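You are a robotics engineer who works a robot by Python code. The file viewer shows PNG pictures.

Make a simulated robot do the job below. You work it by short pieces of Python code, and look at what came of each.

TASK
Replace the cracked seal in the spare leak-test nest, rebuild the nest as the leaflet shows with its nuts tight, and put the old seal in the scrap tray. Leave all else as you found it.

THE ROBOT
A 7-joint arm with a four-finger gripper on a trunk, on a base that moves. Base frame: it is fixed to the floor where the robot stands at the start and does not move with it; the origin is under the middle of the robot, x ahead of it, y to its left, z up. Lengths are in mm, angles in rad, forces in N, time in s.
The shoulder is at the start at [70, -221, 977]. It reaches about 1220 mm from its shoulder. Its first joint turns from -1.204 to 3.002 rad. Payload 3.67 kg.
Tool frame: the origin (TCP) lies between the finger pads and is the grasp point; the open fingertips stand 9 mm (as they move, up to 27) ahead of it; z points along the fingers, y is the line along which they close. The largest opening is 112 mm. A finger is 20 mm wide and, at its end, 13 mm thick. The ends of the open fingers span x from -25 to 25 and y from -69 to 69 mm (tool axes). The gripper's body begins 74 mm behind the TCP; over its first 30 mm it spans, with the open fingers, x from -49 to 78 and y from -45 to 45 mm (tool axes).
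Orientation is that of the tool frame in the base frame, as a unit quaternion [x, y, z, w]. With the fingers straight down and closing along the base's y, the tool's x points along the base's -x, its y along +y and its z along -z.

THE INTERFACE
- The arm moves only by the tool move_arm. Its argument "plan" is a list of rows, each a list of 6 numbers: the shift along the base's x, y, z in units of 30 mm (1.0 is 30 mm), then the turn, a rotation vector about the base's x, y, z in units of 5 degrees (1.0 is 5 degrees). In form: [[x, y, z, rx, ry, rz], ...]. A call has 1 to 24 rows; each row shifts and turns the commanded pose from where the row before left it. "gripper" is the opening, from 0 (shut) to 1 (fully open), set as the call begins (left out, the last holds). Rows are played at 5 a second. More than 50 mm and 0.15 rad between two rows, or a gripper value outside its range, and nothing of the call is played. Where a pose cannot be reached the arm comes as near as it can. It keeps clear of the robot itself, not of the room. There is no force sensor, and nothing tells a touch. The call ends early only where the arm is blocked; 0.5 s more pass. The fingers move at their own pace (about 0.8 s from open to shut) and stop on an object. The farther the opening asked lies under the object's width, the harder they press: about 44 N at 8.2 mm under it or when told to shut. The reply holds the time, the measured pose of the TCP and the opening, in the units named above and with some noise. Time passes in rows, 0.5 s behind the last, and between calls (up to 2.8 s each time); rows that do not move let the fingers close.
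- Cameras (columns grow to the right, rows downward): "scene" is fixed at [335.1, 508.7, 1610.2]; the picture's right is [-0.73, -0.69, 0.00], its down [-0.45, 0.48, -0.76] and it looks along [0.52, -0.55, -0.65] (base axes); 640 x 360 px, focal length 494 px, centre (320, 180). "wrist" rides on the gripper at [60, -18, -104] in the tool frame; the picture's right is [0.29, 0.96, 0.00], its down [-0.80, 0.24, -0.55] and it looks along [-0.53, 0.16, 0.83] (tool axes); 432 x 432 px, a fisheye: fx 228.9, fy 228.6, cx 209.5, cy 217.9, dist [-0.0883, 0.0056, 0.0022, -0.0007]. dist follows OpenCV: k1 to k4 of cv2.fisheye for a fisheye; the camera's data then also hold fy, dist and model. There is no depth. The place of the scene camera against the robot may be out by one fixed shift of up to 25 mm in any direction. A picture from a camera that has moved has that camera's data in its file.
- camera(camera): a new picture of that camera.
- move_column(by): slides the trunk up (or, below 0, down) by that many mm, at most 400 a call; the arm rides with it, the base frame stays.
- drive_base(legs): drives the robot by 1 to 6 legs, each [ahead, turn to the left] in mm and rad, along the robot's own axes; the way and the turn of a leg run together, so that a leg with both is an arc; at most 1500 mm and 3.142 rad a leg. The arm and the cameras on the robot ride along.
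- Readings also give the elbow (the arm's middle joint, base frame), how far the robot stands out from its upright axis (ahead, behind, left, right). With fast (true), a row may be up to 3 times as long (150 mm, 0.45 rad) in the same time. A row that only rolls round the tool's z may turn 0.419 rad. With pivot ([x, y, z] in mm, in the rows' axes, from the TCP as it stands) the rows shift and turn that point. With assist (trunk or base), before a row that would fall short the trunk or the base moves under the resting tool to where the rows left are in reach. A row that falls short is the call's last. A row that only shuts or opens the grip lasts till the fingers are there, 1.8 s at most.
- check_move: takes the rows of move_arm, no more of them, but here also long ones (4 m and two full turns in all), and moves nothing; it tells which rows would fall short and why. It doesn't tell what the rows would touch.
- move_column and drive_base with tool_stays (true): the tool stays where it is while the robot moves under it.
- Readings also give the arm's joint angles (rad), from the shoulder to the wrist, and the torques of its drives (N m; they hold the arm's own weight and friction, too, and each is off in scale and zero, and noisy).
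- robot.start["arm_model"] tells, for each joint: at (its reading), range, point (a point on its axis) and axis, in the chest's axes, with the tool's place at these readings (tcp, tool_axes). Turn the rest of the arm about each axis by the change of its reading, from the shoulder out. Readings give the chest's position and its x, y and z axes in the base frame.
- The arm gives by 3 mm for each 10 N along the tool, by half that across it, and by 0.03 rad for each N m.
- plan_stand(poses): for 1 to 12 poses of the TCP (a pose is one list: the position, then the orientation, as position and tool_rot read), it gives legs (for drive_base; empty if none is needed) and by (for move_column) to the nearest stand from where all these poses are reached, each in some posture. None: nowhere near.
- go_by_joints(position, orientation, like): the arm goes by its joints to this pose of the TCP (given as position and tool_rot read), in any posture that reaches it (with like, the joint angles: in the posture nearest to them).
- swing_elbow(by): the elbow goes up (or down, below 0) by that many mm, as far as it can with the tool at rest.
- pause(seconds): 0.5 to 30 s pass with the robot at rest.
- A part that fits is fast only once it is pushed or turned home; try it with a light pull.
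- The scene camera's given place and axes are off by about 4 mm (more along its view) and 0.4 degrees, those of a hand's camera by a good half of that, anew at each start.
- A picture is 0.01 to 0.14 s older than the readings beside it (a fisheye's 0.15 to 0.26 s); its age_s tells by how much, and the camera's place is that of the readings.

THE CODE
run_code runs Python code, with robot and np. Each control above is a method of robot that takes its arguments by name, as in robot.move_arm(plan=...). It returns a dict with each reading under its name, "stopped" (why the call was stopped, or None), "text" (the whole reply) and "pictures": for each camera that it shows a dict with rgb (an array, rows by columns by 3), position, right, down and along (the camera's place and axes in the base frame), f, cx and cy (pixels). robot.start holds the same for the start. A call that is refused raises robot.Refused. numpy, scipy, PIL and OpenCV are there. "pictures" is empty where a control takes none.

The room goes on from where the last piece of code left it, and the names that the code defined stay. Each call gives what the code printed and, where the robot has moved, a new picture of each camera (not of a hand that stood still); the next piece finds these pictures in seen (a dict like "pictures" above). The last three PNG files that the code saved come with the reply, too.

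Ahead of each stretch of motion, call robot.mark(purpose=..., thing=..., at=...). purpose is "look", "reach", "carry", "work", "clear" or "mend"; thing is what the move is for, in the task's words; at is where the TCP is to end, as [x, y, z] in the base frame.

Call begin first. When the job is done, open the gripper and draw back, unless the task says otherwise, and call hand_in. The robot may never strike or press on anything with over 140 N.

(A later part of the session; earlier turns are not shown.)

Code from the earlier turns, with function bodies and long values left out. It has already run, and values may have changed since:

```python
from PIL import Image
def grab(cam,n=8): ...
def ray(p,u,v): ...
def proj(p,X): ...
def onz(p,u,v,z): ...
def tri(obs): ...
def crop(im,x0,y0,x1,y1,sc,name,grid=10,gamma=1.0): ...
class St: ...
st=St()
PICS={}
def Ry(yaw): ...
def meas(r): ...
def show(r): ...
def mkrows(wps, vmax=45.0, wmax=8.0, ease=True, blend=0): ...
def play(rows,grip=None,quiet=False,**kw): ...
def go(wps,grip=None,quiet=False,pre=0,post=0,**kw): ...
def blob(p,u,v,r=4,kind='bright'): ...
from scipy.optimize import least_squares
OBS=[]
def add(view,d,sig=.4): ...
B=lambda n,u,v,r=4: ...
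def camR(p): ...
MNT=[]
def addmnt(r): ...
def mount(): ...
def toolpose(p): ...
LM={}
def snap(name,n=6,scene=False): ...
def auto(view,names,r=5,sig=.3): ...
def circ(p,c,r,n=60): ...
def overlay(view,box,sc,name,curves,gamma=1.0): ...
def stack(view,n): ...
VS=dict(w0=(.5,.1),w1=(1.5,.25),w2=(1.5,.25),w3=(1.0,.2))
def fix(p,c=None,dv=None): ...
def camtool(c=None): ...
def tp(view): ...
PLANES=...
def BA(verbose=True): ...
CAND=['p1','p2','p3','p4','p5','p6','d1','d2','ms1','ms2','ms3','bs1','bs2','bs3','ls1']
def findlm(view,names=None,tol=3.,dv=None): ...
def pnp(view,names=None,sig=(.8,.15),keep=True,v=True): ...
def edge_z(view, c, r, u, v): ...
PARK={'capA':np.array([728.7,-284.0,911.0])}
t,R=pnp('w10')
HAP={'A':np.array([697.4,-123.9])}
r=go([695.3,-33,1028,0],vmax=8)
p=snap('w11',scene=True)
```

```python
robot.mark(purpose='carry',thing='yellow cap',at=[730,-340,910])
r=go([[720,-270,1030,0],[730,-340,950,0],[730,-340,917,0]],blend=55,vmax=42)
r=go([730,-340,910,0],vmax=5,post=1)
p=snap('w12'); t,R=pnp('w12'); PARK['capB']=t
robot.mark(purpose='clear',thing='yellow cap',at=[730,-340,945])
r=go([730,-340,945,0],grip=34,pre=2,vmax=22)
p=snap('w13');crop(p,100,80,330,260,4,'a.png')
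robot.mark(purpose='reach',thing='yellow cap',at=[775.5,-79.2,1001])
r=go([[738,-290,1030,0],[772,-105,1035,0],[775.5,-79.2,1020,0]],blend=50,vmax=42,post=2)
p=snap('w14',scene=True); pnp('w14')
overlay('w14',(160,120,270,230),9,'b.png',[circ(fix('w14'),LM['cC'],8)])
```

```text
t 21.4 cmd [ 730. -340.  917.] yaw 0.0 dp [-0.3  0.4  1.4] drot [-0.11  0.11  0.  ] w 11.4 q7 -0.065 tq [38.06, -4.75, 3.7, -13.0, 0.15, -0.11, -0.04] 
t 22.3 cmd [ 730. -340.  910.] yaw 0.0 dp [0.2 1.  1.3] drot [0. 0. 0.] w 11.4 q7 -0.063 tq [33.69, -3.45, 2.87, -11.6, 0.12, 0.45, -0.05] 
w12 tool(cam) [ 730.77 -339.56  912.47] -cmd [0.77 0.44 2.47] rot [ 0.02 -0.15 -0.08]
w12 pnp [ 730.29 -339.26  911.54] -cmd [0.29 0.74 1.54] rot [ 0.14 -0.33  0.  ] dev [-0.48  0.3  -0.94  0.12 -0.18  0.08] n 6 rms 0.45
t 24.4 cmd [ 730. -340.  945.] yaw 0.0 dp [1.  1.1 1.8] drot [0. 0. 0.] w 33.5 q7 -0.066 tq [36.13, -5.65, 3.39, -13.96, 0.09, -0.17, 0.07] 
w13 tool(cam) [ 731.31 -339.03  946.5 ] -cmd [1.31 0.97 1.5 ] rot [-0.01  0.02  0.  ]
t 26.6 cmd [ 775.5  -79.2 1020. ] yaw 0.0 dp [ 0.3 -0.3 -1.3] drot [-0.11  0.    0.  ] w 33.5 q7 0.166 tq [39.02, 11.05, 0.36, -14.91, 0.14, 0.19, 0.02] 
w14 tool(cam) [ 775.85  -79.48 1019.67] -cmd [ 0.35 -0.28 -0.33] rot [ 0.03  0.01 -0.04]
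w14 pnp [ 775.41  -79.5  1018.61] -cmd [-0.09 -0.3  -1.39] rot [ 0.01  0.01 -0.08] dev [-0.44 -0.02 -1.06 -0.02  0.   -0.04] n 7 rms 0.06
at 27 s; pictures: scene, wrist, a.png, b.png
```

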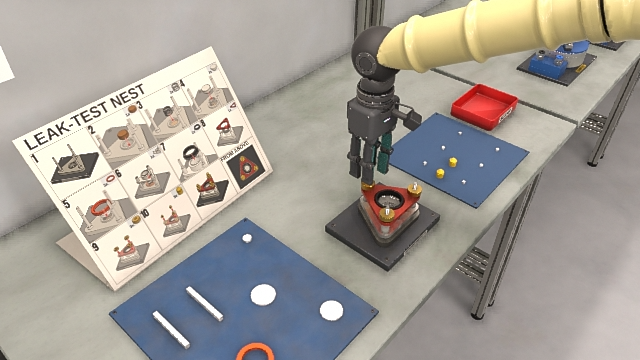

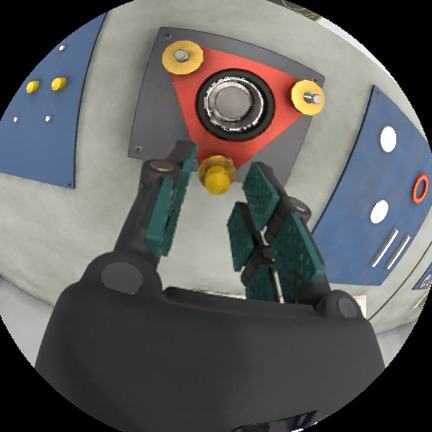

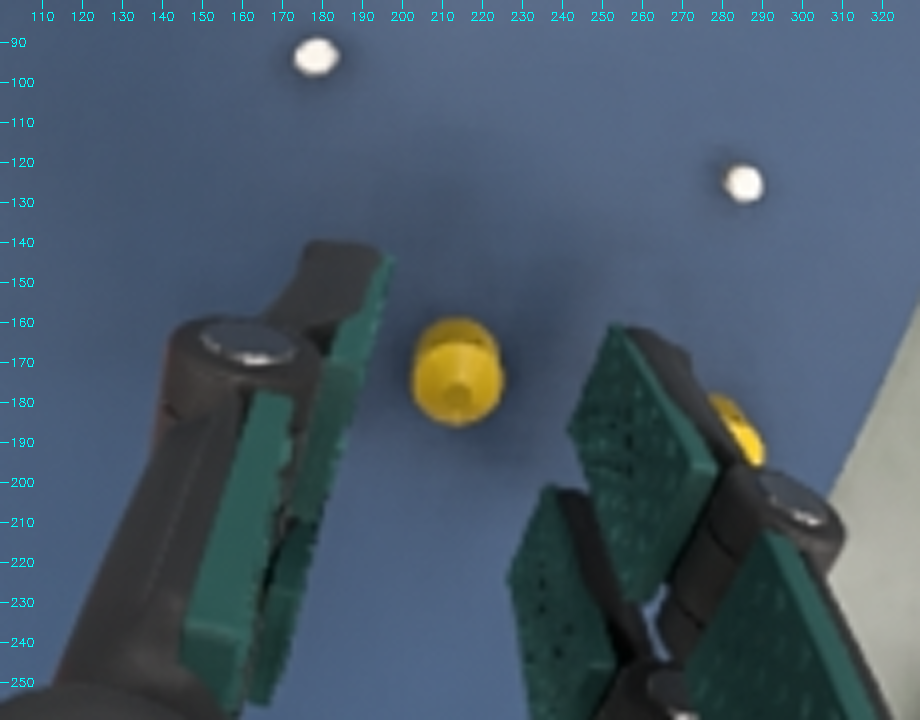

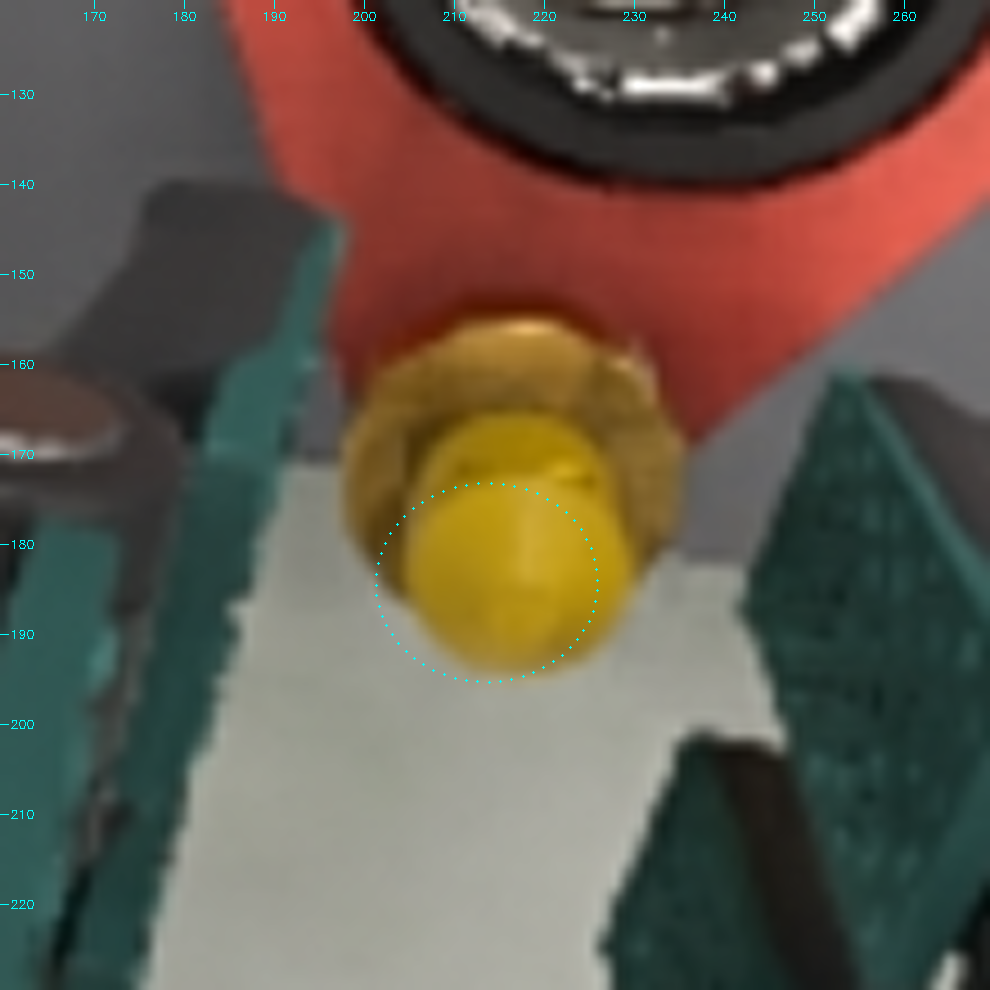

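```python
c=onz(fix('w14'),217.2,183.3,987.55); print(c, onz(fix('w9'),218.2,185.2,987.55))
OBS[:]=[o for o in OBS if not(o[1]=='cC' and o[0] in('w1','w2','w4','w0'))]
add('w14',dict(cC=(217.2,183.3)),.4)
crop(PICS['w14'],120,20,340,200,5,'c.png')
tg=[c[0]-1.1,c[1]-.5]
robot.mark(purpose='reach',thing='yellow cap',at=[*tg,1001])
r=go([[*tg,1012,0],[*tg,1001.8,0]],vmax=10,quiet=True)
r=play([[0]*6]*3,grip=5)
p=snap('w15'); t,R=pnp('w15'); HAP['C']=(t+R.apply([0,0,20]))[:2]; print(HAP)
assert 10<r['grip_width']<13
robot.mark(purpose='work',thing='yellow cap',at=[*tg,1028])
r=go([*tg,1028,0],vmax=8)
p=snap('w16',scene=True)
crop(p,160,130,270,240,6,'b.png');crop(PICS['Sw16'],340,140,420,220,10,'a.png')
```

```text
[774.99 -76.64 987.55] [696.04 -32.53 987.55]
t 28.8 cmd [ 773.89  -77.14 1001.8 ] yaw 0.0 dp [ 1.31 -0.56 -1.5 ] drot [-0.11  0.    0.  ] w 11.7 q7 0.166 tq [40.28, 10.97, 2.1, -14.94, 0.68, -0.36, -0.01] 
w15 tool(cam) [ 773.89  -77.46 1001.39] -cmd [-0.   -0.32 -0.41] rot [-0.04  0.09 -0.09]
w15 pnp [ 774.35  -77.11 1000.37] -cmd [ 0.45  0.03 -1.43] rot [ 0.06  0.03 -0.02] dev [ 0.46  0.36 -1.02  0.1  -0.06  0.07] n 7 rms 0.08
{'A': array([ 697.4, -123.9]), 'B': array([694.61, -33.63]), 'C': array([774.34, -77.09])}
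t 30.1 cmd [ 773.89  -77.14 1028.  ] yaw 0.0 dp [-0.09  0.94  0.9 ] drot [-0.11  0.    0.  ] w 11.7 q7 0.168 tq [39.11, 11.55, 0.67, -14.77, 0.07, -0.13, 0.04] 
w16 tool(cam) [ 774.27  -76.52 1028.16] -cmd [0.38 0.62 0.16] rot [-0.03 -0.03 -0.09]
at 30 s; pictures: scene, wrist, c.png, b.png, a.png
```

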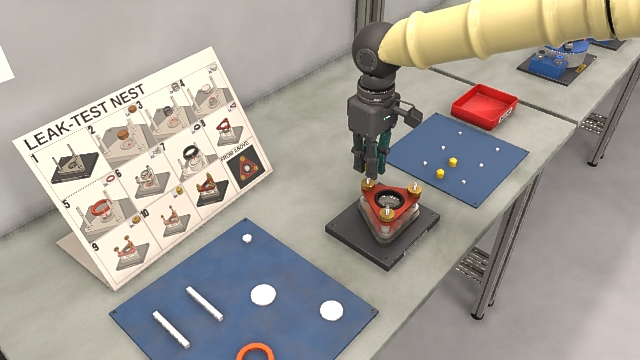

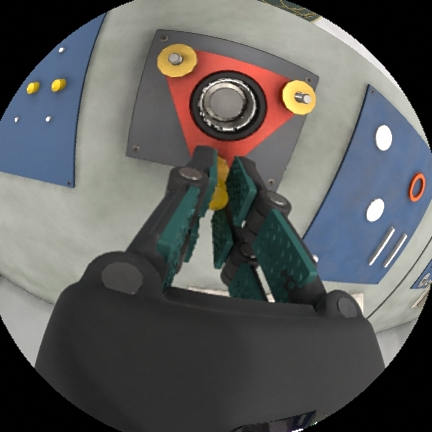

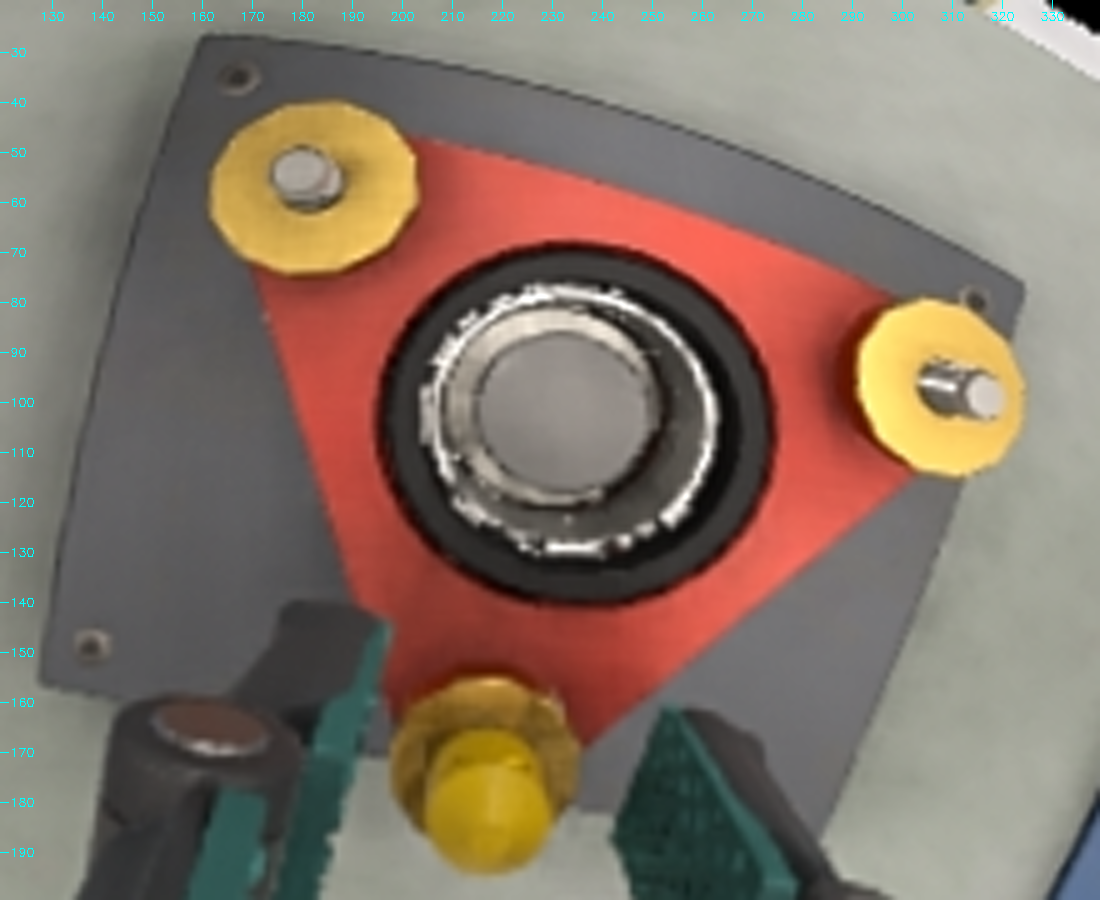

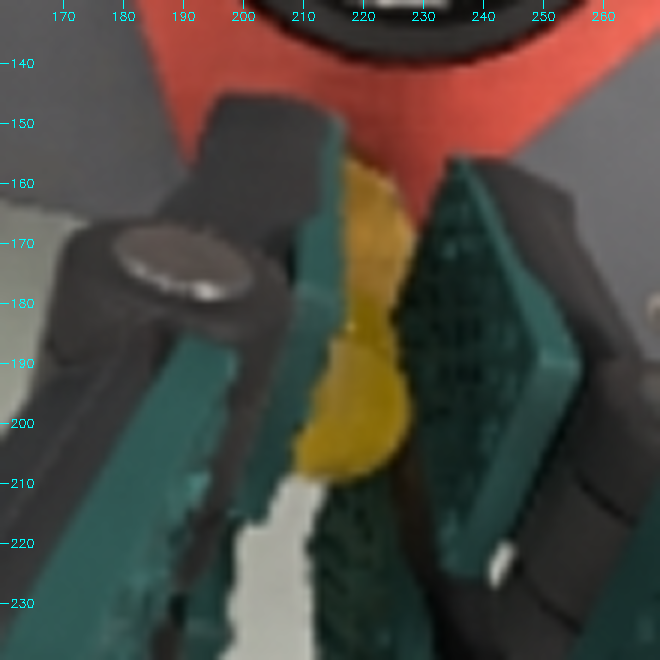

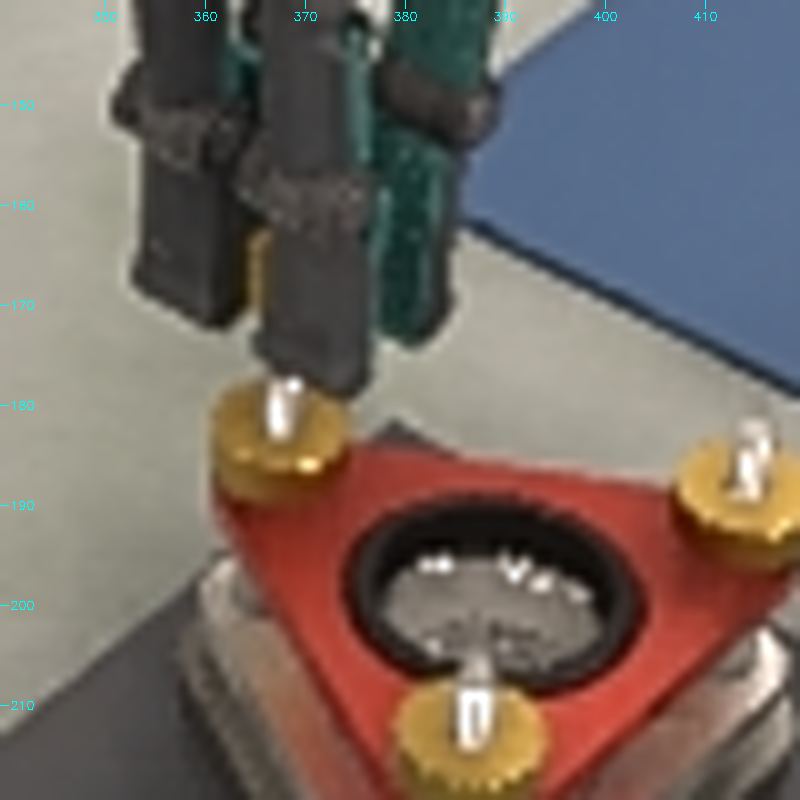

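```python
pnp('w16'); pnp('w11')
robot.mark(purpose='carry',thing='yellow cap',at=[730,-398,910])
r=go([[745,-310,1030,0],[730,-398,955,0],[730,-398,917,0]],blend=55,vmax=42)
r=go([730,-398,909.7,0],vmax=5,post=1)
p=snap('w17'); t,R=pnp('w17'); PARK['capC']=t
def fitcirc(obs,c0,r0,fixr=None,fixz=None):
    def f(x):
        o=[]
        for v,pts in obs:
            P=fix(v)
            for u,w in pts:
                q=onz(P,u,w,fixz or x[2]); o.append((np.hypot(*(q[:2]-x[:2]))-(fixr or x[3]))*(P['f']/np.linalg.norm(q-P['position'])))
        return np.r_[o,1e-3*(x-np.r_[c0,r0])]
    sol=least_squares(f,np.r_[c0,r0],loss='soft_l1',f_scale=.5); return sol.x,np.sqrt(np.mean(sol.fun[:-4]**2))
def edges(view,c,r,span=2.5,ch=None,sign=0,n=48,ang=(0,360),thr=6):
    # strongest radial edge near a guessed circle
    from scipy.ndimage import map_coordinates
    P=fix(view); im=PICS[view]['rgb'].astype(float); g=im.mean(2) if ch is None else im@np.array(ch,float); out=[]
    rs=np.linspace(r-span,r+span,41)
    for a in np.radians(np.linspace(*ang,n,endpoint=False)):
        uv=proj(P,np.c_[c[0]+rs*np.cos(a),c[1]+rs*np.sin(a),c[2]+0*rs]); y=map_coordinates(g,[uv[:,1],uv[:,0]],order=3)
        d=np.gradient(y)/np.linalg.norm(uv[1]-uv[0]); d=np.abs(d) if sign==0 else d*sign; k=np.argmax(d)
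        if 1<k<39 and d[k]>thr: out.append(tuple(uv[k]))
    return out
C0=np.array([722.9,-77.8,960.])
ob=[(v,edges(v,C0,27.5,4,ch=(1,-1,0),sign=1,thr=20)) for v in ['w14','w16','w11','w9','w3','S0']]
print([len(o[1]) for o in ob]); x,e=fitcirc(ob,C0,27.5); print('ring outer',x,e)
for nme,c in [('A',LM['cA']),('B',LM['cB'])]:
    ob=[(v,edges(v,[c[0],c[1],970],13.7,2.5,ch=(0,1,-.5),sign=-1,thr=25)) for v in ['w14','w16']+(['w9','w11'] if nme=='A' else [])]
    print(nme,fitcirc(ob,[c[0],c[1],970],13.7))
overlay('w11',(80,110,200,230),9,'a.png',[circ(fix('w11'),x[:3],x[3]),circ(fix('w11'),x[:3],x[3]-5.5),circ(fix('w11'),[*LM['cA'][:2],970],13.7),circ(fix('w11'),[*LM['cA'][:2],984],3.5,20)])
overlay('Sw16',(355,165,430,230),14,'b.png',[circ(fix('Sw16'),x[:3],x[3]),circ(fix('Sw16'),x[:3],x[3]-5.5)]+[circ(fix('Sw16'),[*LM[k][:2],z],rr,20) for k in ['cA','cB','cC'] for z,rr in [(984,3.5),(970,13.7),(960,13.7)]])
```

```text
w16 pnp [ 773.06  -75.43 1024.99] -cmd [-0.83  1.71 -3.01] rot [ 0.08 -0.02 -0.01] dev [-1.21  1.09 -3.17  0.11  0.01  0.08] n 7 rms 0.10
w11 pnp [ 694.96  -32.22 1027.59] -cmd [-0.34  0.78 -0.41] rot [0.01 0.05 0.02] dev [-0.73  1.4   0.06  0.11 -0.02  0.07] n 9 rms 0.09
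t 32.7 cmd [ 730. -398.  917.] yaw 0.0 dp [-0.1  0.3 -0.4] drot [-0.11  0.    0.  ] w 11.7 q7 -0.12 tq [37.89, -8.41, 3.66, -13.26, 0.09, -0.16, 0.06] 
t 33.6 cmd [ 730.  -398.   909.7] yaw 0.0 dp [-0.1  1.2  2.9] drot [0. 0. 0.] w 11.7 q7 -0.122 tq [31.7, -6.51, 3.23, -10.04, -0.03, 0.18, 0.06] 
w17 tool(cam) [ 729.51 -396.71  912.  ] -cmd [-0.49  1.29  2.3 ] rot [-0.02 -0.04 -0.08]
w17 pnp [ 729.39 -397.25  911.34] -cmd [-0.61  0.75  1.64] rot [-0.06 -0.05  0.02] dev [-0.13 -0.54 -0.66 -0.04 -0.01  0.1 ] n 5 rms 0.29
[47, 48, 33, 30, 26, 36]
ring outer [723.29 -77.67 955.89  29.06] 0.5250537367722776
A (array([ 698.53, -123.43,  969.41,   13.64]), np.float64(0.29888095916615764))
B (array([695.97, -32.86, 968.86,  13.71]), np.float64(0.24933465725190082))
at 34 s; pictures: scene, wrist, a.png, b.png
```

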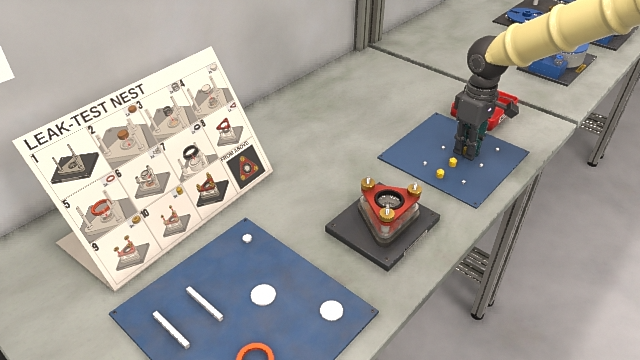

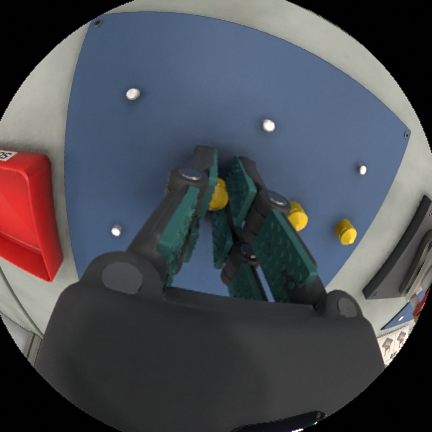

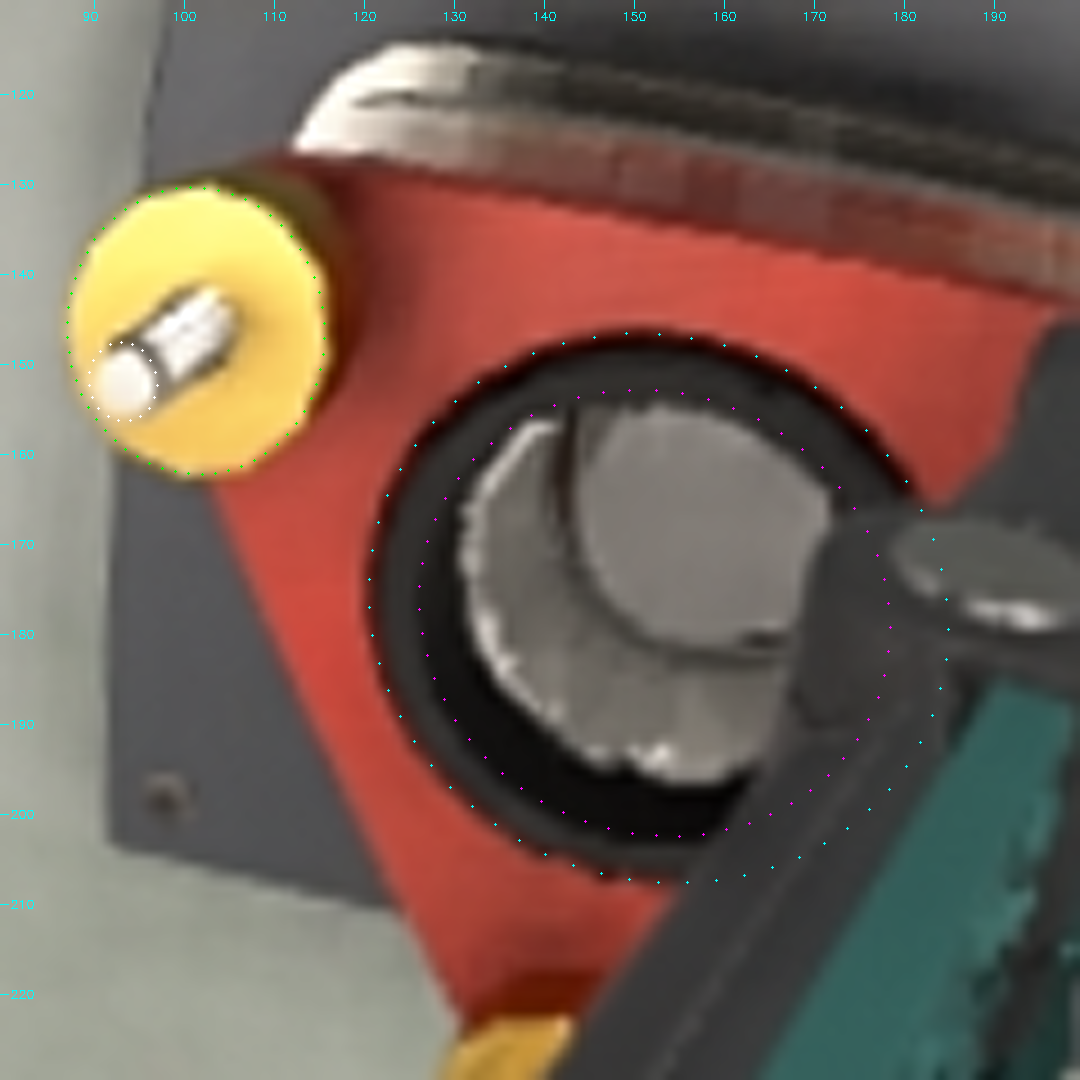

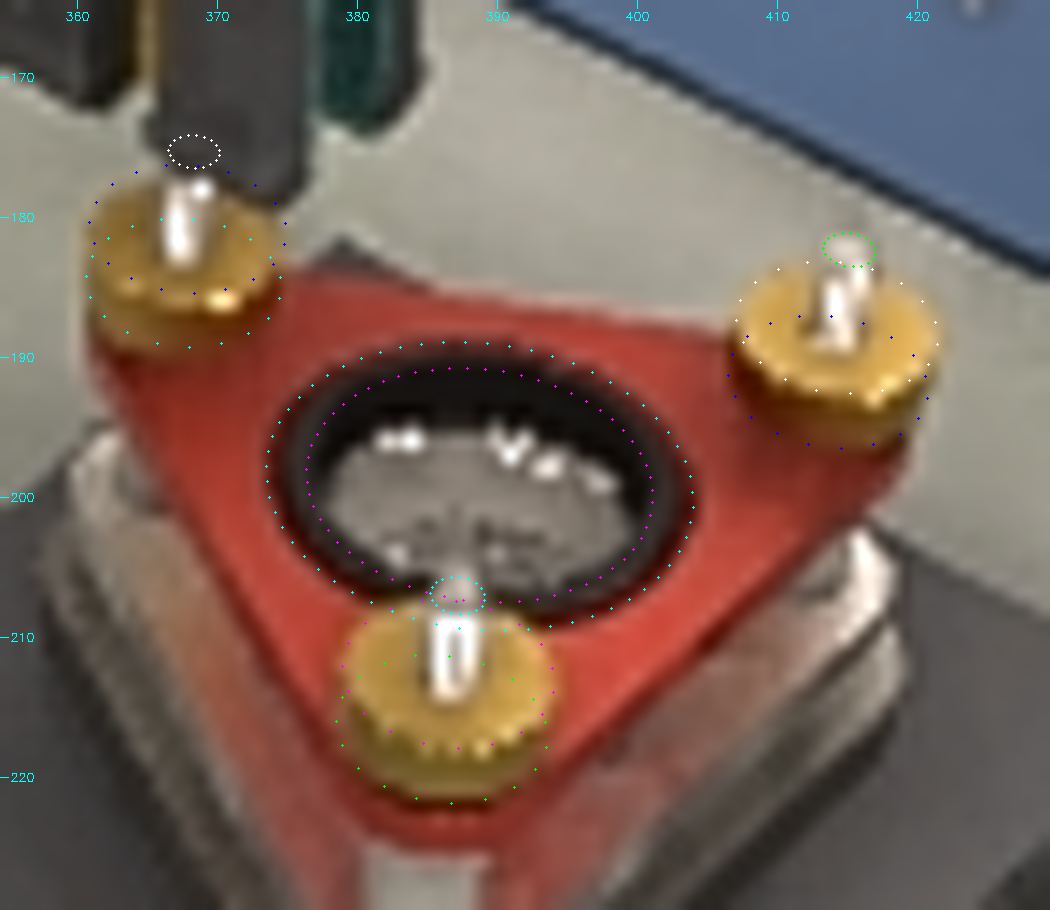

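```python
robot.mark(purpose='clear',thing='yellow cap',at=[730,-398,945])
r=go([730,-398,942,0],grip=42,pre=2,vmax=22)
p=snap('w18')
wp=[[725,-350,1020,-45],[700,-150,1025,-135],[697.4,-123.9,1014,-150]]
rows=mkrows(wp,blend=50,vmax=42,wmax=8.3)
print(len(rows),robot.check_move(plan=[[float(x) for x in a] for a in rows[:24]])['text'])
robot.mark(purpose='reach',thing='nut',at=[697.4,-123.9,987.5])
r=play(rows+[[0]*6]*2)
print(r['text'])
p=snap('w19',scene=True); pnp('w19')
overlay('w19',(160,120,270,230),9,'b.png',[circ(fix('w19'),[698.5,-123.4,969.3],13.65),circ(fix('w19'),[698.5,-123.4,984.5],3.3,20)])
```

```text
t 35.5 cmd [ 730. -398.  942.] yaw 0.0 dp [-0.7  1.1  0.5] drot [0. 0. 0.] w 41.7 q7 -0.126 tq [36.3, -7.91, 4.2, -14.16, 0.07, 0.02, 0.07] 
w18 tool(cam) [ 728.6  -395.69  943.21] -cmd [-1.4   2.31  1.21] rot [ 0.06  0.04 -0.06]
20 every row is in reach
t 41.5 cmd [ 697.4 -123.9 1014. ] yaw -150.0 dp [0.1 0.7 0.4] drot [-0.2   0.3   0.13] w 41.7 q7 2.658 tq [33.1, 10.84, -0.96, -13.68, 0.02, 0.01, -0.03] 
time_s: 41.5
position: [697.5, -123.2, 1014.4]
tool_rot: [0.966, 0.26, -0.003, 0.001]
grip_width: 41.7
joint angles: [2.819, -0.143, 0.066, 1.782, 0.129, -1.033, 2.658]
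joint torques: [33.1, 10.84, -0.96, -13.68, 0.02, 0.01, -0.03]
elbow: [270.0, -143.1, 1453.2]
joints allow a turn about the tool's z of: [0.349, -6.283]
trunk travel left (down, up): [-425.0, 415.0]
robot x, y, heading: [-4.1, -1.4, -0.002]
stands out: [764.0, 280.0, 300.0, 300.0]
chest position: [0.3, 0.8, 977.0]
chest axes: [[1.0, 0.0, -0.0002], [0.0, 1.0, 0.0002], [0.0002, -0.0002, 1.0]]
w19 tool(cam) [ 698.53 -123.02 1014.77] -cmd [1.13 0.88 0.77] rot [-0.18  0.15  0.17]
w19 pnp [ 698.07 -122.38 1014.74] -cmd [0.67 1.52 0.74] rot [-0.01  0.26  0.12] dev [-0.45  0.65 -0.03  0.17  0.11 -0.05] n 5 rms 0.17
at 42 s; pictures: scene, wrist, b.png
```

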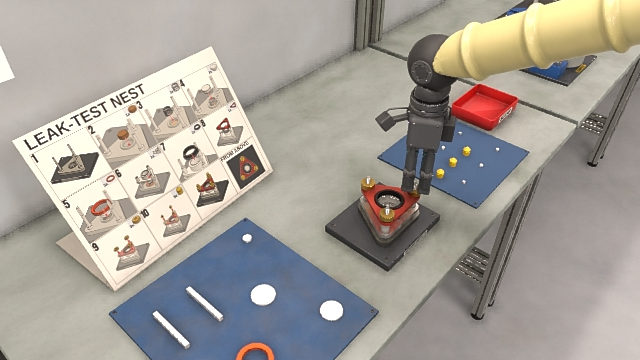

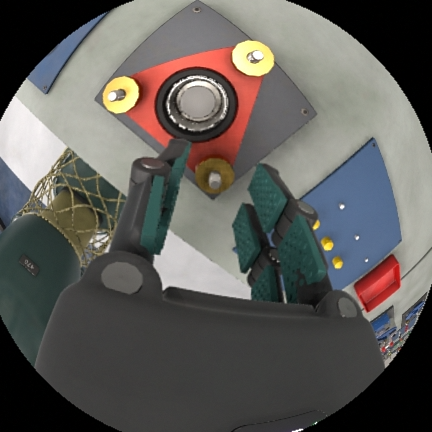

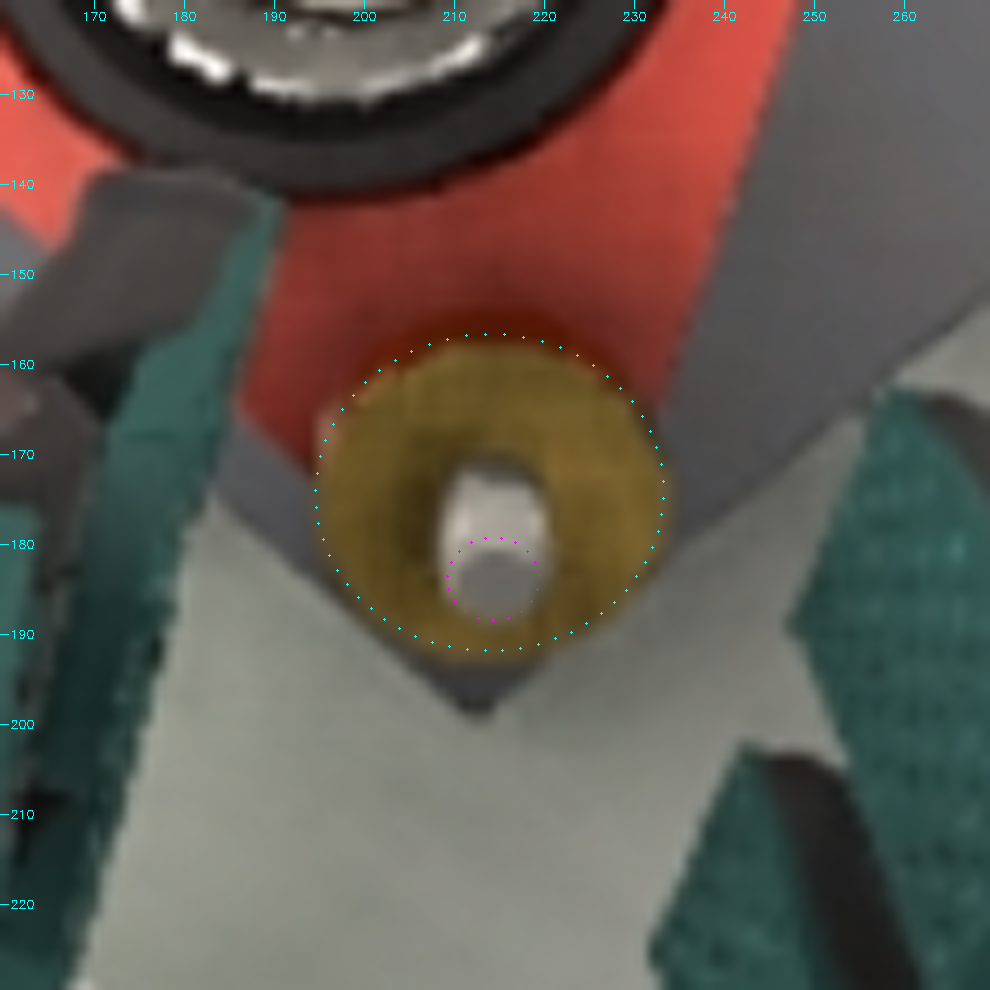

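```python
crop(PICS['w19'],90,0,330,140,5,'a.png')
crop(PICS['w16'],145,25,325,125,6,'b.png')
crop(PICS['w9'],80,80,270,250,6,'c.png')
```

```text
at 42 s; pictures: a.png, b.png, c.png
```

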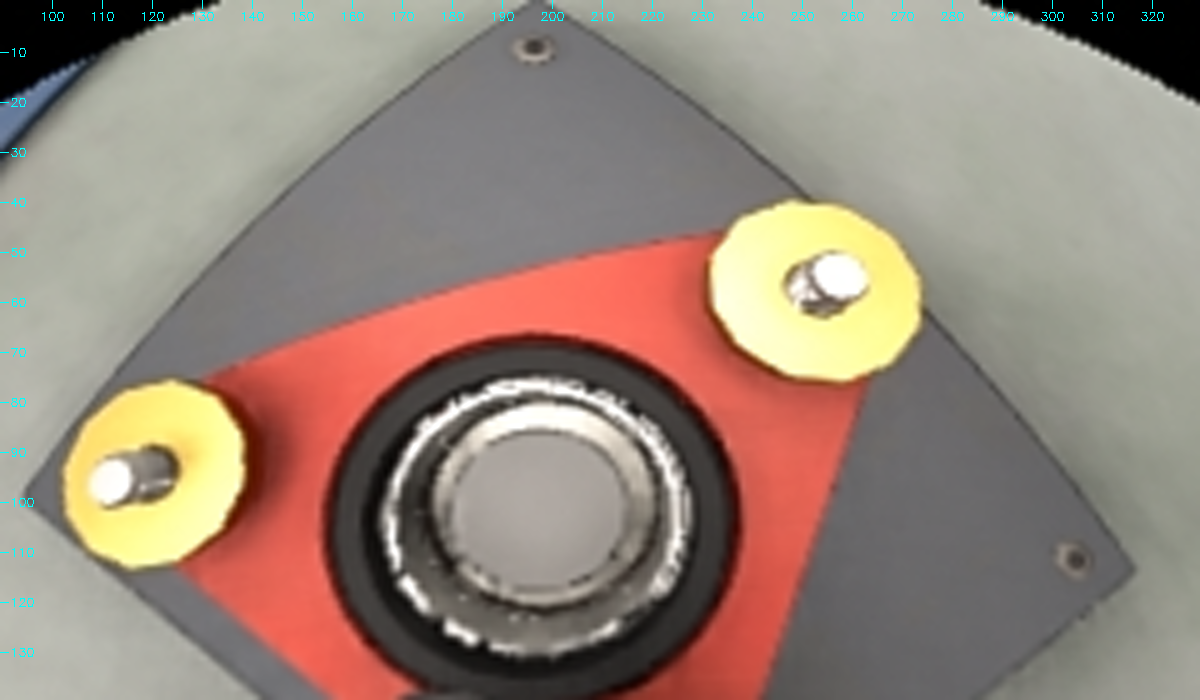

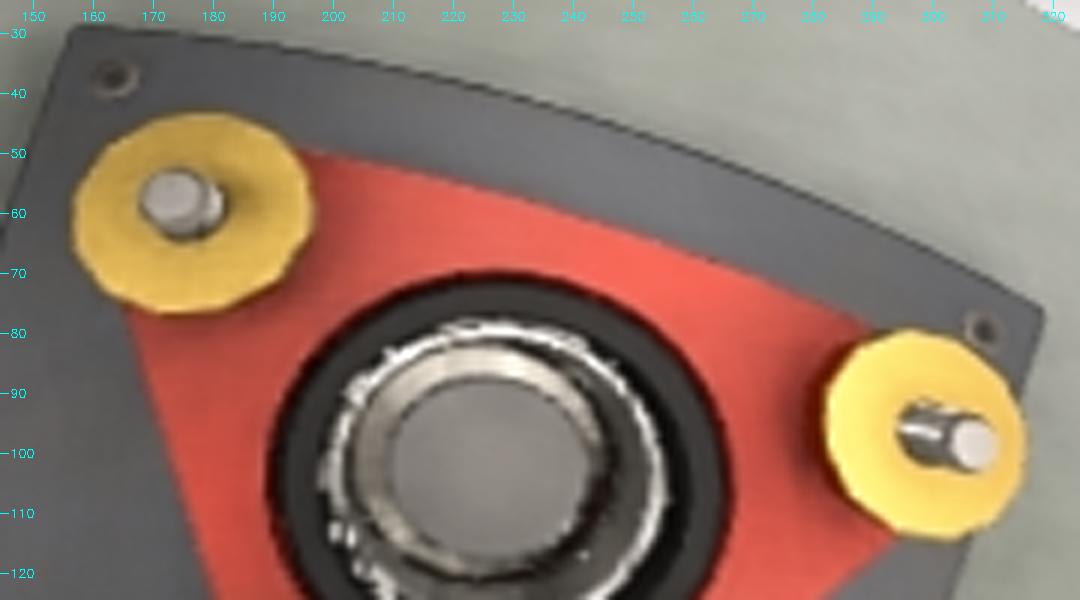

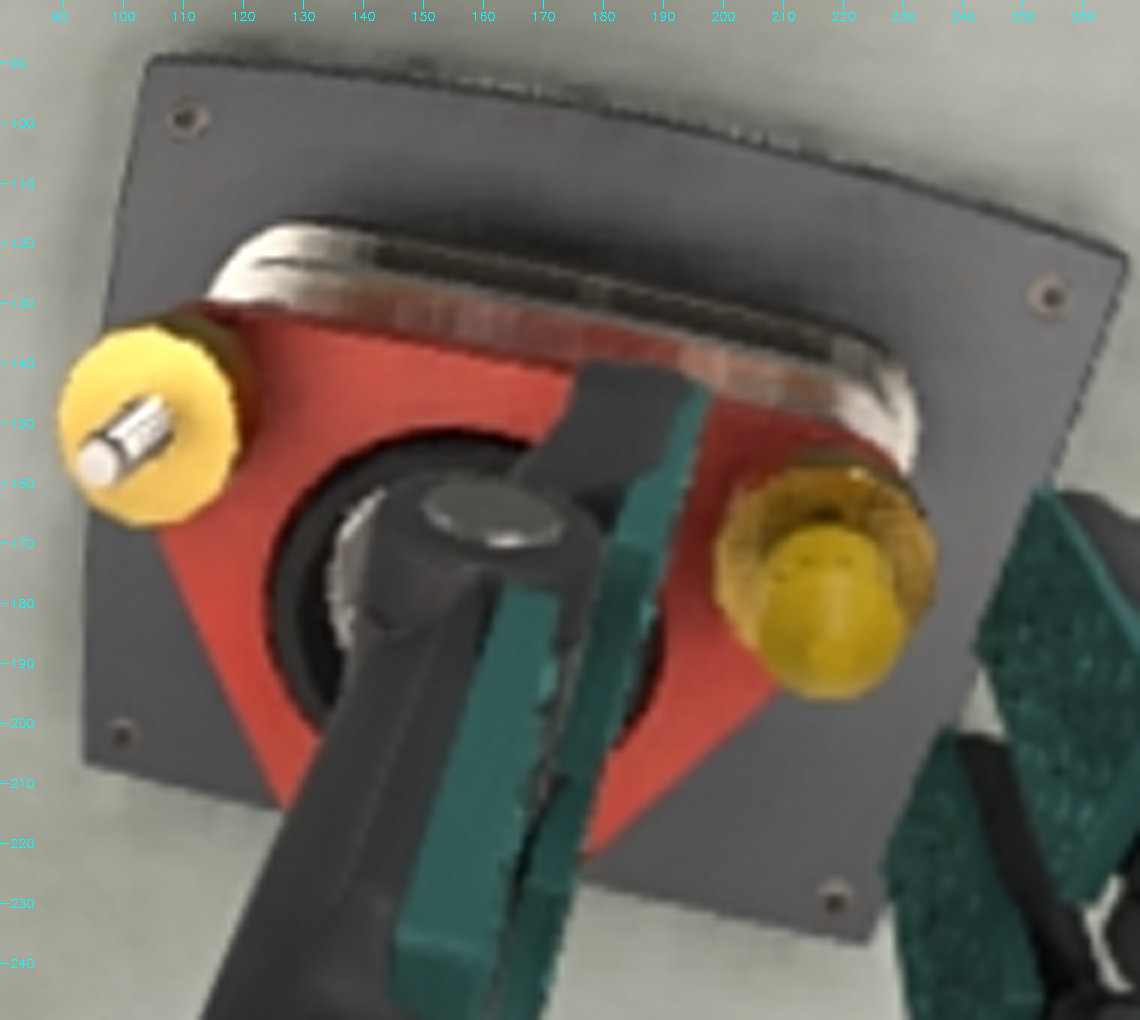

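```python
D_=lambda v,u,w: blob(PICS[v],u,w,2,'dark')
add('w19',dict(tA=(214.8,184.8),tB=(111.9,96),tC=(257.5,54.2),bs4=D_('w19',196.5,8.8),bs3=D_('w19',304.5,111.5)),.3)
add('w16',dict(tA=(173.2,57.7),tB=(306.5,98.3),bs3=D_('w16',135,149)),.3)
add('w14',dict(tA=(179,54.2),tB=(316.2,98.7),bs3=D_('w14',137.7,148.8)),.3)
add('w9',dict(tA=(95.5,156.8),bs3=D_('w9',99.8,202),bs4=D_('w9',218.7,230)),.3)
add('w11',dict(tA=(93.3,152.3),bs3=D_('w11',97.8,198.3)),.3)
add('w2',dict(bs3=D_('w2',182,226)),.3)
add('S0',dict(bs4=(333,224.8)),.5)
PLANES.append(['tA','tB','tC']); CAND.append('bs4')
for v in ['w6','w8','w9','w11','w16']: VS[v]=(1.5,.2)
for v in ['w4','w5','w7','w10','w12','w14','w15','w17','w19']: VS[v]=(.7,.1)
# pins are biased when seen close up: trust them less there
OBS[:]=[(o[0],o[1],o[2],o[3],.8) if (o[0] in('w7','w8','w12','w17') and o[1][0]=='p') else o for o in OBS]
# drop the parked-cap spot detections that are not landmarks
print(mount()[0],len(MNT))
for p in PICS.values(): p.pop('_t',None)
import time;t0=time.time();BA();print(time.time()-t0)
for v,n in [('w5','A'),('w10','B'),('w15','C')]:
    t,R=tp(v); print(n,t+R.apply([0,0,20]))
```

```text
[  59.29  -18.04 -103.29] 21
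wrist [-2.64 -0.75 -0.77 -0.21  0.17 -0.04] sd [0.24 1.34 1.95 0.08 0.07 0.07] 
scene [  7.37   8.64 -11.16   0.35  -0.03   0.06] 
fx [-0.76  0.59  0.37] tips [('w0', 112.0, 8.8), ('w1', 59.6, 23.7), ('w2', 44.5, 25.0), ('w3', 35.6, 25.3)] cost 65 551
w0 [-0.06  0.11  0.13  0.04 -0.02  0.05] tool-cmd [-0.   -0.14 -0.54]
w1 [-0.93 -0.21  0.05 -0.21  0.1  -0.05] tool-cmd [-1.39  0.24 -0.95]
w10 [-0.65 -0.22  0.04  0.02  0.01  0.  ] tool-cmd [ 0.01 -0.93 -0.46]
w11 [-0.32  1.12  0.19  0.06 -0.02  0.05] tool-cmd [ 0.17  0.42 -0.3 ]
w12 [ 0.09  0.34  0.08  0.1  -0.02 -0.01] tool-cmd [1.   0.71 2.46]
w14 [-0.23 -0.12 -0.53 -0.07 -0.01 -0.04] tool-cmd [ 0.27 -0.49 -0.91]
w15 [ 0.8   0.17 -0.54  0.03 -0.03  0.05] tool-cmd [ 0.88 -0.22 -0.93]
w16 [-1.13  0.84 -2.65  0.07 -0.03  0.06] tool-cmd [-0.65  1.37 -2.52]
w17 [ 0.16 -0.36  0.46  0.03  0.03  0.01] tool-cmd [-0.25  0.85  2.7 ]
w19 [ 0.27 -0.15 -0.09  0.05  0.02 -0.06] tool-cmd [1.39 0.72 0.68]
w2 [-0.13 -0.6   0.52 -0.28  0.03 -0.08] tool-cmd [-1.62 -0.05 -0.14]
w3 [-0.66 -0.32 -0.21  0.04  0.08 -0.07] tool-cmd [-1.    1.78 -0.03]
w4 [ 0.98 -0.06  0.3  -0.02  0.05 -0.  ] tool-cmd [0.94 1.54 0.37]
w5 [ 0.67  0.59  1.    0.07 -0.02 -0.05] tool-cmd [-0.4   1.33 -0.09]
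w6 [-1.08 -0.64 -0.22  0.   -0.01 -0.01] tool-cmd [ 0.05  1.92 -0.33]
w7 [-0.28 -0.13 -0.73 -0.06 -0.02  0.01] tool-cmd [-0.68 -2.17  1.06]
w8 [-0.37  0.54 -0.71  0.18  0.06  0.23] tool-cmd [-1.23 -1.42  1.07]
w9 [-1.46 -1.62  2.43 -0.28 -0.05  0.1 ] tool-cmd [-0.42 -3.76  1.81]
bs1 [ 667.69 -158.03  897.38] sd [0.4  0.31 2.37]
bs2 [663.54  -1.8  897.6 ] sd [0.47 0.45 2.39]
bs3 [ 799.03 -154.78  897.79] sd [0.49 0.38 2.4 ]
bs4 [794.93   1.63 897.67] sd [0.6  0.53 2.4 ]
cA [ 698.71 -124.29  988.06] sd [0.52 0.39 2.41]
cB [696.2  -33.68 988.14] sd [0.53 0.52 2.4 ]
cC [775.26 -77.35 988.09] sd [0.58 0.44 2.42]
d1 [776.27 203.31 887.32] sd [0.73 1.   2.44]
d2 [667.83 145.36 887.27] sd [0.6  0.83 2.43]
ls1 [616.98  97.23 885.  ] sd [0.58 0.68 2.39]
ms1 [ 626.13 -259.03  885.25] sd [0.45 0.38 2.37]
ms2 [ 632.17 -502.43  885.12] sd [0.91 1.03 2.4 ]
ms3 [ 870.9  -253.17  885.07] sd [0.63 0.51 2.39]
ms4 [ 876.6  -496.57  885.1 ] sd [1.43 1.93 2.4 ]
p1 [ 783.59 -457.8   889.2 ] sd [0.6  0.65 2.38]
p2 [ 781.2  -377.21  889.18] sd [0.53 0.55 2.38]
p3 [ 779.17 -297.31  889.17] sd [0.47 0.47 2.38]
p4 [ 683.2  -459.71  889.17] sd [0.62 0.7  2.39]
p5 [ 681.13 -379.49  889.13] sd [0.5  0.47 2.38]
p6 [ 679.09 -299.48  889.31] sd [0.45 0.39 2.37]
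tA [ 698.92 -124.3   984.38] sd [0.4  0.35 2.39]
tB [696.34 -34.31 984.23] sd [0.46 0.46 2.43]
  res w8 p6 [-0.74  1.27]
16.273606300354004
A [ 697.96 -124.32  981.41]
B [695.32 -33.97 980.74]
C [774.76 -77.36 980.87]
at 42 s; pictures: none, as the robot has not moved
```

```python
robot.mark(purpose='reach',thing='nut',at=[698.5,-124.3,988])
r=go([[697.4,-124.8,1003,-150],[697.4,-124.8,987.7,-150]],vmax=10)
r=play([[0]*6]*3,grip=14)
p=snap('w20'); t,R=pnp('w20'); print(t+R.apply([0,0,22]))
crop(p,160,130,280,240,7,'a.png')
assert 21<r['grip_width']<28
def roll(deg,step=20,dz=0):
    n=int(np.ceil(abs(deg)/step-1e-6)); return [[0,0,dz/30/n,0,0,deg/5/n]]*n
robot.mark(purpose='work',thing='nut',at=[698.5,-124.3,990])
r=play(roll(30,7.5))
p=snap('w21'); pnp('w21'); crop(p,160,130,280,240,7,'b.png')
```

```text
t 42.6 cmd [ 697.4 -124.8  987.7] yaw -150.0 dp [-0.9 -0.2  0.8] drot [-0.09  0.33  0.27] w 41.7 q7 2.649 tq [33.32, 10.69, -0.79, -13.68, 0.16, 0.02, -0.09] 
t 43.5 cmd [ 697.4 -124.8  987.7] yaw -150.0 dp [ 0.  -0.5  0.8] drot [0.08 0.14 0.13] w 25.4 q7 2.648 tq [31.56, 8.92, -1.52, -11.46, -0.27, -0.84, 0.08] 
w20 tool(cam) [ 700.86 -123.23  988.56] -cmd [3.46 1.57 0.86] rot [0.01 0.07 0.23]
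w20 pnp [ 699.98 -123.62  988.9 ] -cmd [2.58 1.18 1.2 ] rot [0.14 0.17 0.09] dev [-0.88 -0.39  0.34  0.13  0.09 -0.14] n 6 rms 0.23
[ 699.92 -123.57  966.9 ]
t 44.7 cmd [ 697.4 -124.8  987.7] yaw -120.0 dp [ 0.  -0.5  0.9] drot [0.04 0.16 0.  ] w 25.4 q7 2.293 tq [32.84, 7.86, 1.38, -13.54, -0.23, -0.13, 0.02] 
w21 tool(cam) [ 700.28 -123.2   988.78] -cmd [2.88 1.6  1.08] rot [0.03 0.04 0.07]
no landmarks
at 45 s; pictures: scene, wrist, a.png, b.png
```

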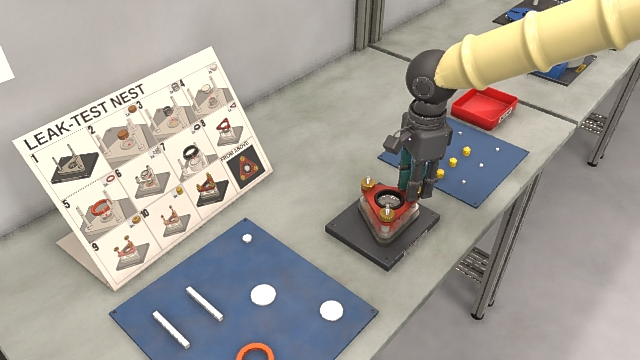

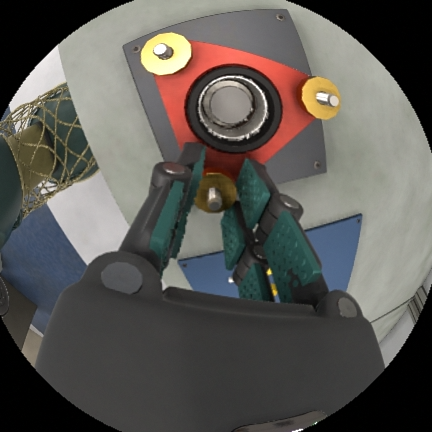

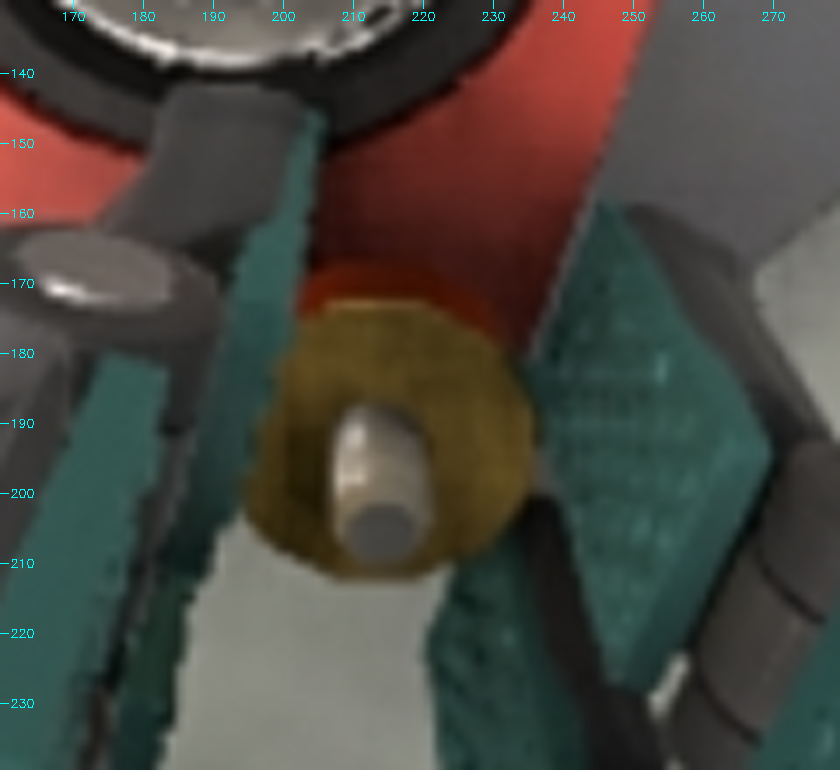

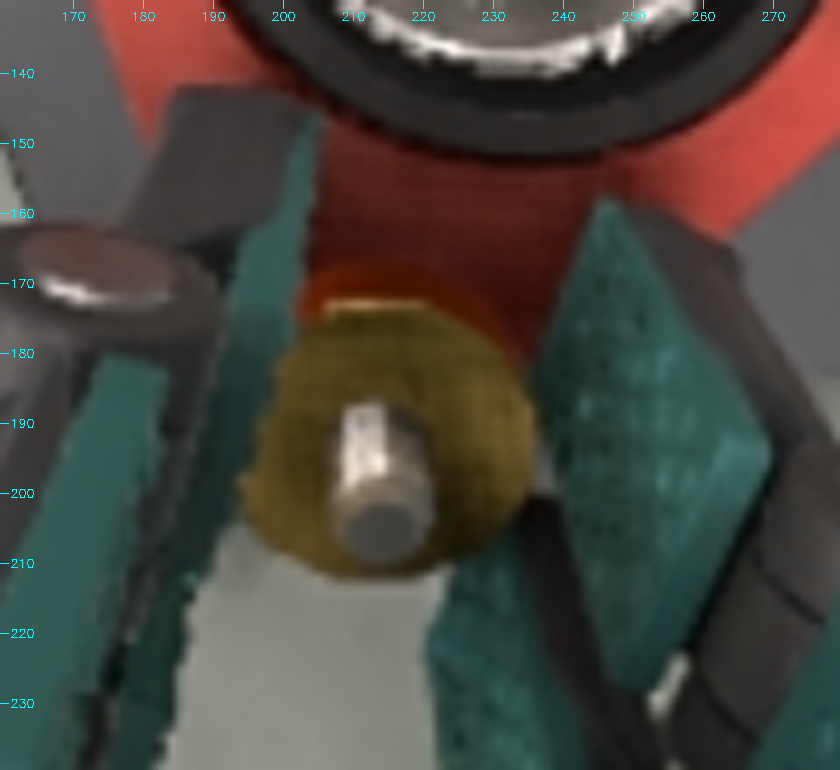

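```python
MT=(mount()[0]+np.array([1.0,-.05,0]),mount()[1])
def mount(): return MT
for p in PICS.values(): p.pop('_t',None)
def strip(views,box,sc,name):
    x0,y0,x1,y1=box; ims=[]
    for v in views:
        crop(PICS[v],x0,y0,x1,y1,sc,'_t.png'); ims.append(np.array(Image.open('_t.png')))
    import os; os.remove('_t.png')
    Image.fromarray(np.concatenate(ims,1)).save(name)
def turn(deg,step=21,dz=0):
    # pure rolls, with the rise in a last short row
    if dz==0: return roll(deg,step)
    sg=np.sign(deg); return roll(deg-8*sg,step)+[[0,0,dz/30,0,0,8*sg/5]]
vs=['w21']
for i in range(2):
    r=play(turn(110,21,0.8)); n='w22_%d'%i; snap(n); pnp(n,sig=(1.5,.2),keep=False); vs.append(n)
    print(r['joint angles'],r['elbow'])
strip(vs,(190,165,240,220),9,'a.png')
print(r['text'])
```

```text
t 46.3 cmd [ 697.4 -124.8  988.5] yaw -10.0 dp [-0.1 -0.4  0.5] drot [-0.13 -0.22  0.02] w 25.4 q7 0.864 tq [36.44, -2.31, 11.84, -10.54, 0.47, -0.25, -0.05] 
w22_0 tool(cam) [ 699.84 -124.96  989.2 ] -cmd [ 2.44 -0.16  0.7 ] rot [-0.07 -0.28  0.11]
no landmarks
[2.628, 0.368, 0.569, 1.808, -0.63, -1.124, 0.864] [339.7, -389.1, 1392.7]
t 47.8 cmd [ 697.4 -124.8  989.3] yaw 100.0 dp [0.3 1.  0.4] drot [-0.05 -0.41  0.14] w 25.4 q7 -0.815 tq [39.09, -3.33, 15.46, -7.88, -0.05, -1.07, 0.03] 
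w22_1 tool(cam) [ 698.29 -124.45  989.83] -cmd [0.89 0.35 0.53] rot [ 0.01 -0.36  0.26]
w22_1 pnp [ 697.04 -122.21  990.34] -cmd [-0.36  2.59  1.04] rot [ 0.05 -0.33  0.24] dev [-1.26  2.23  0.51  0.04  0.04 -0.03] n 1 rms 0.05
[2.393, 0.593, 0.946, 1.81, -0.948, -1.358, -0.815] [392.5, -491.1, 1289.9]
time_s: 47.8
position: [697.7, -123.8, 989.7]
tool_rot: [0.767, -0.642, 0.003, -0.002]
grip_width: 25.4
joint angles: [2.393, 0.593, 0.946, 1.81, -0.948, -1.358, -0.815]
joint torques: [39.09, -3.33, 15.46, -7.88, -0.05, -1.07, 0.03]
elbow: [392.5, -491.1, 1289.9]
joints allow a turn about the tool's z of: [4.712, -2.269]
trunk travel left (down, up): [-425.0, 415.0]
robot x, y, heading: [-4.1, -1.4, -0.002]
stands out: [757.0, 280.0, 300.0, 583.0]
chest position: [0.5, 1.0, 976.9]
chest axes: [[1.0, 0.0002, -0.0004], [-0.0002, 1.0, 0.0], [0.0004, 0.0, 1.0]]
at 48 s; pictures: scene, wrist, a.png
```

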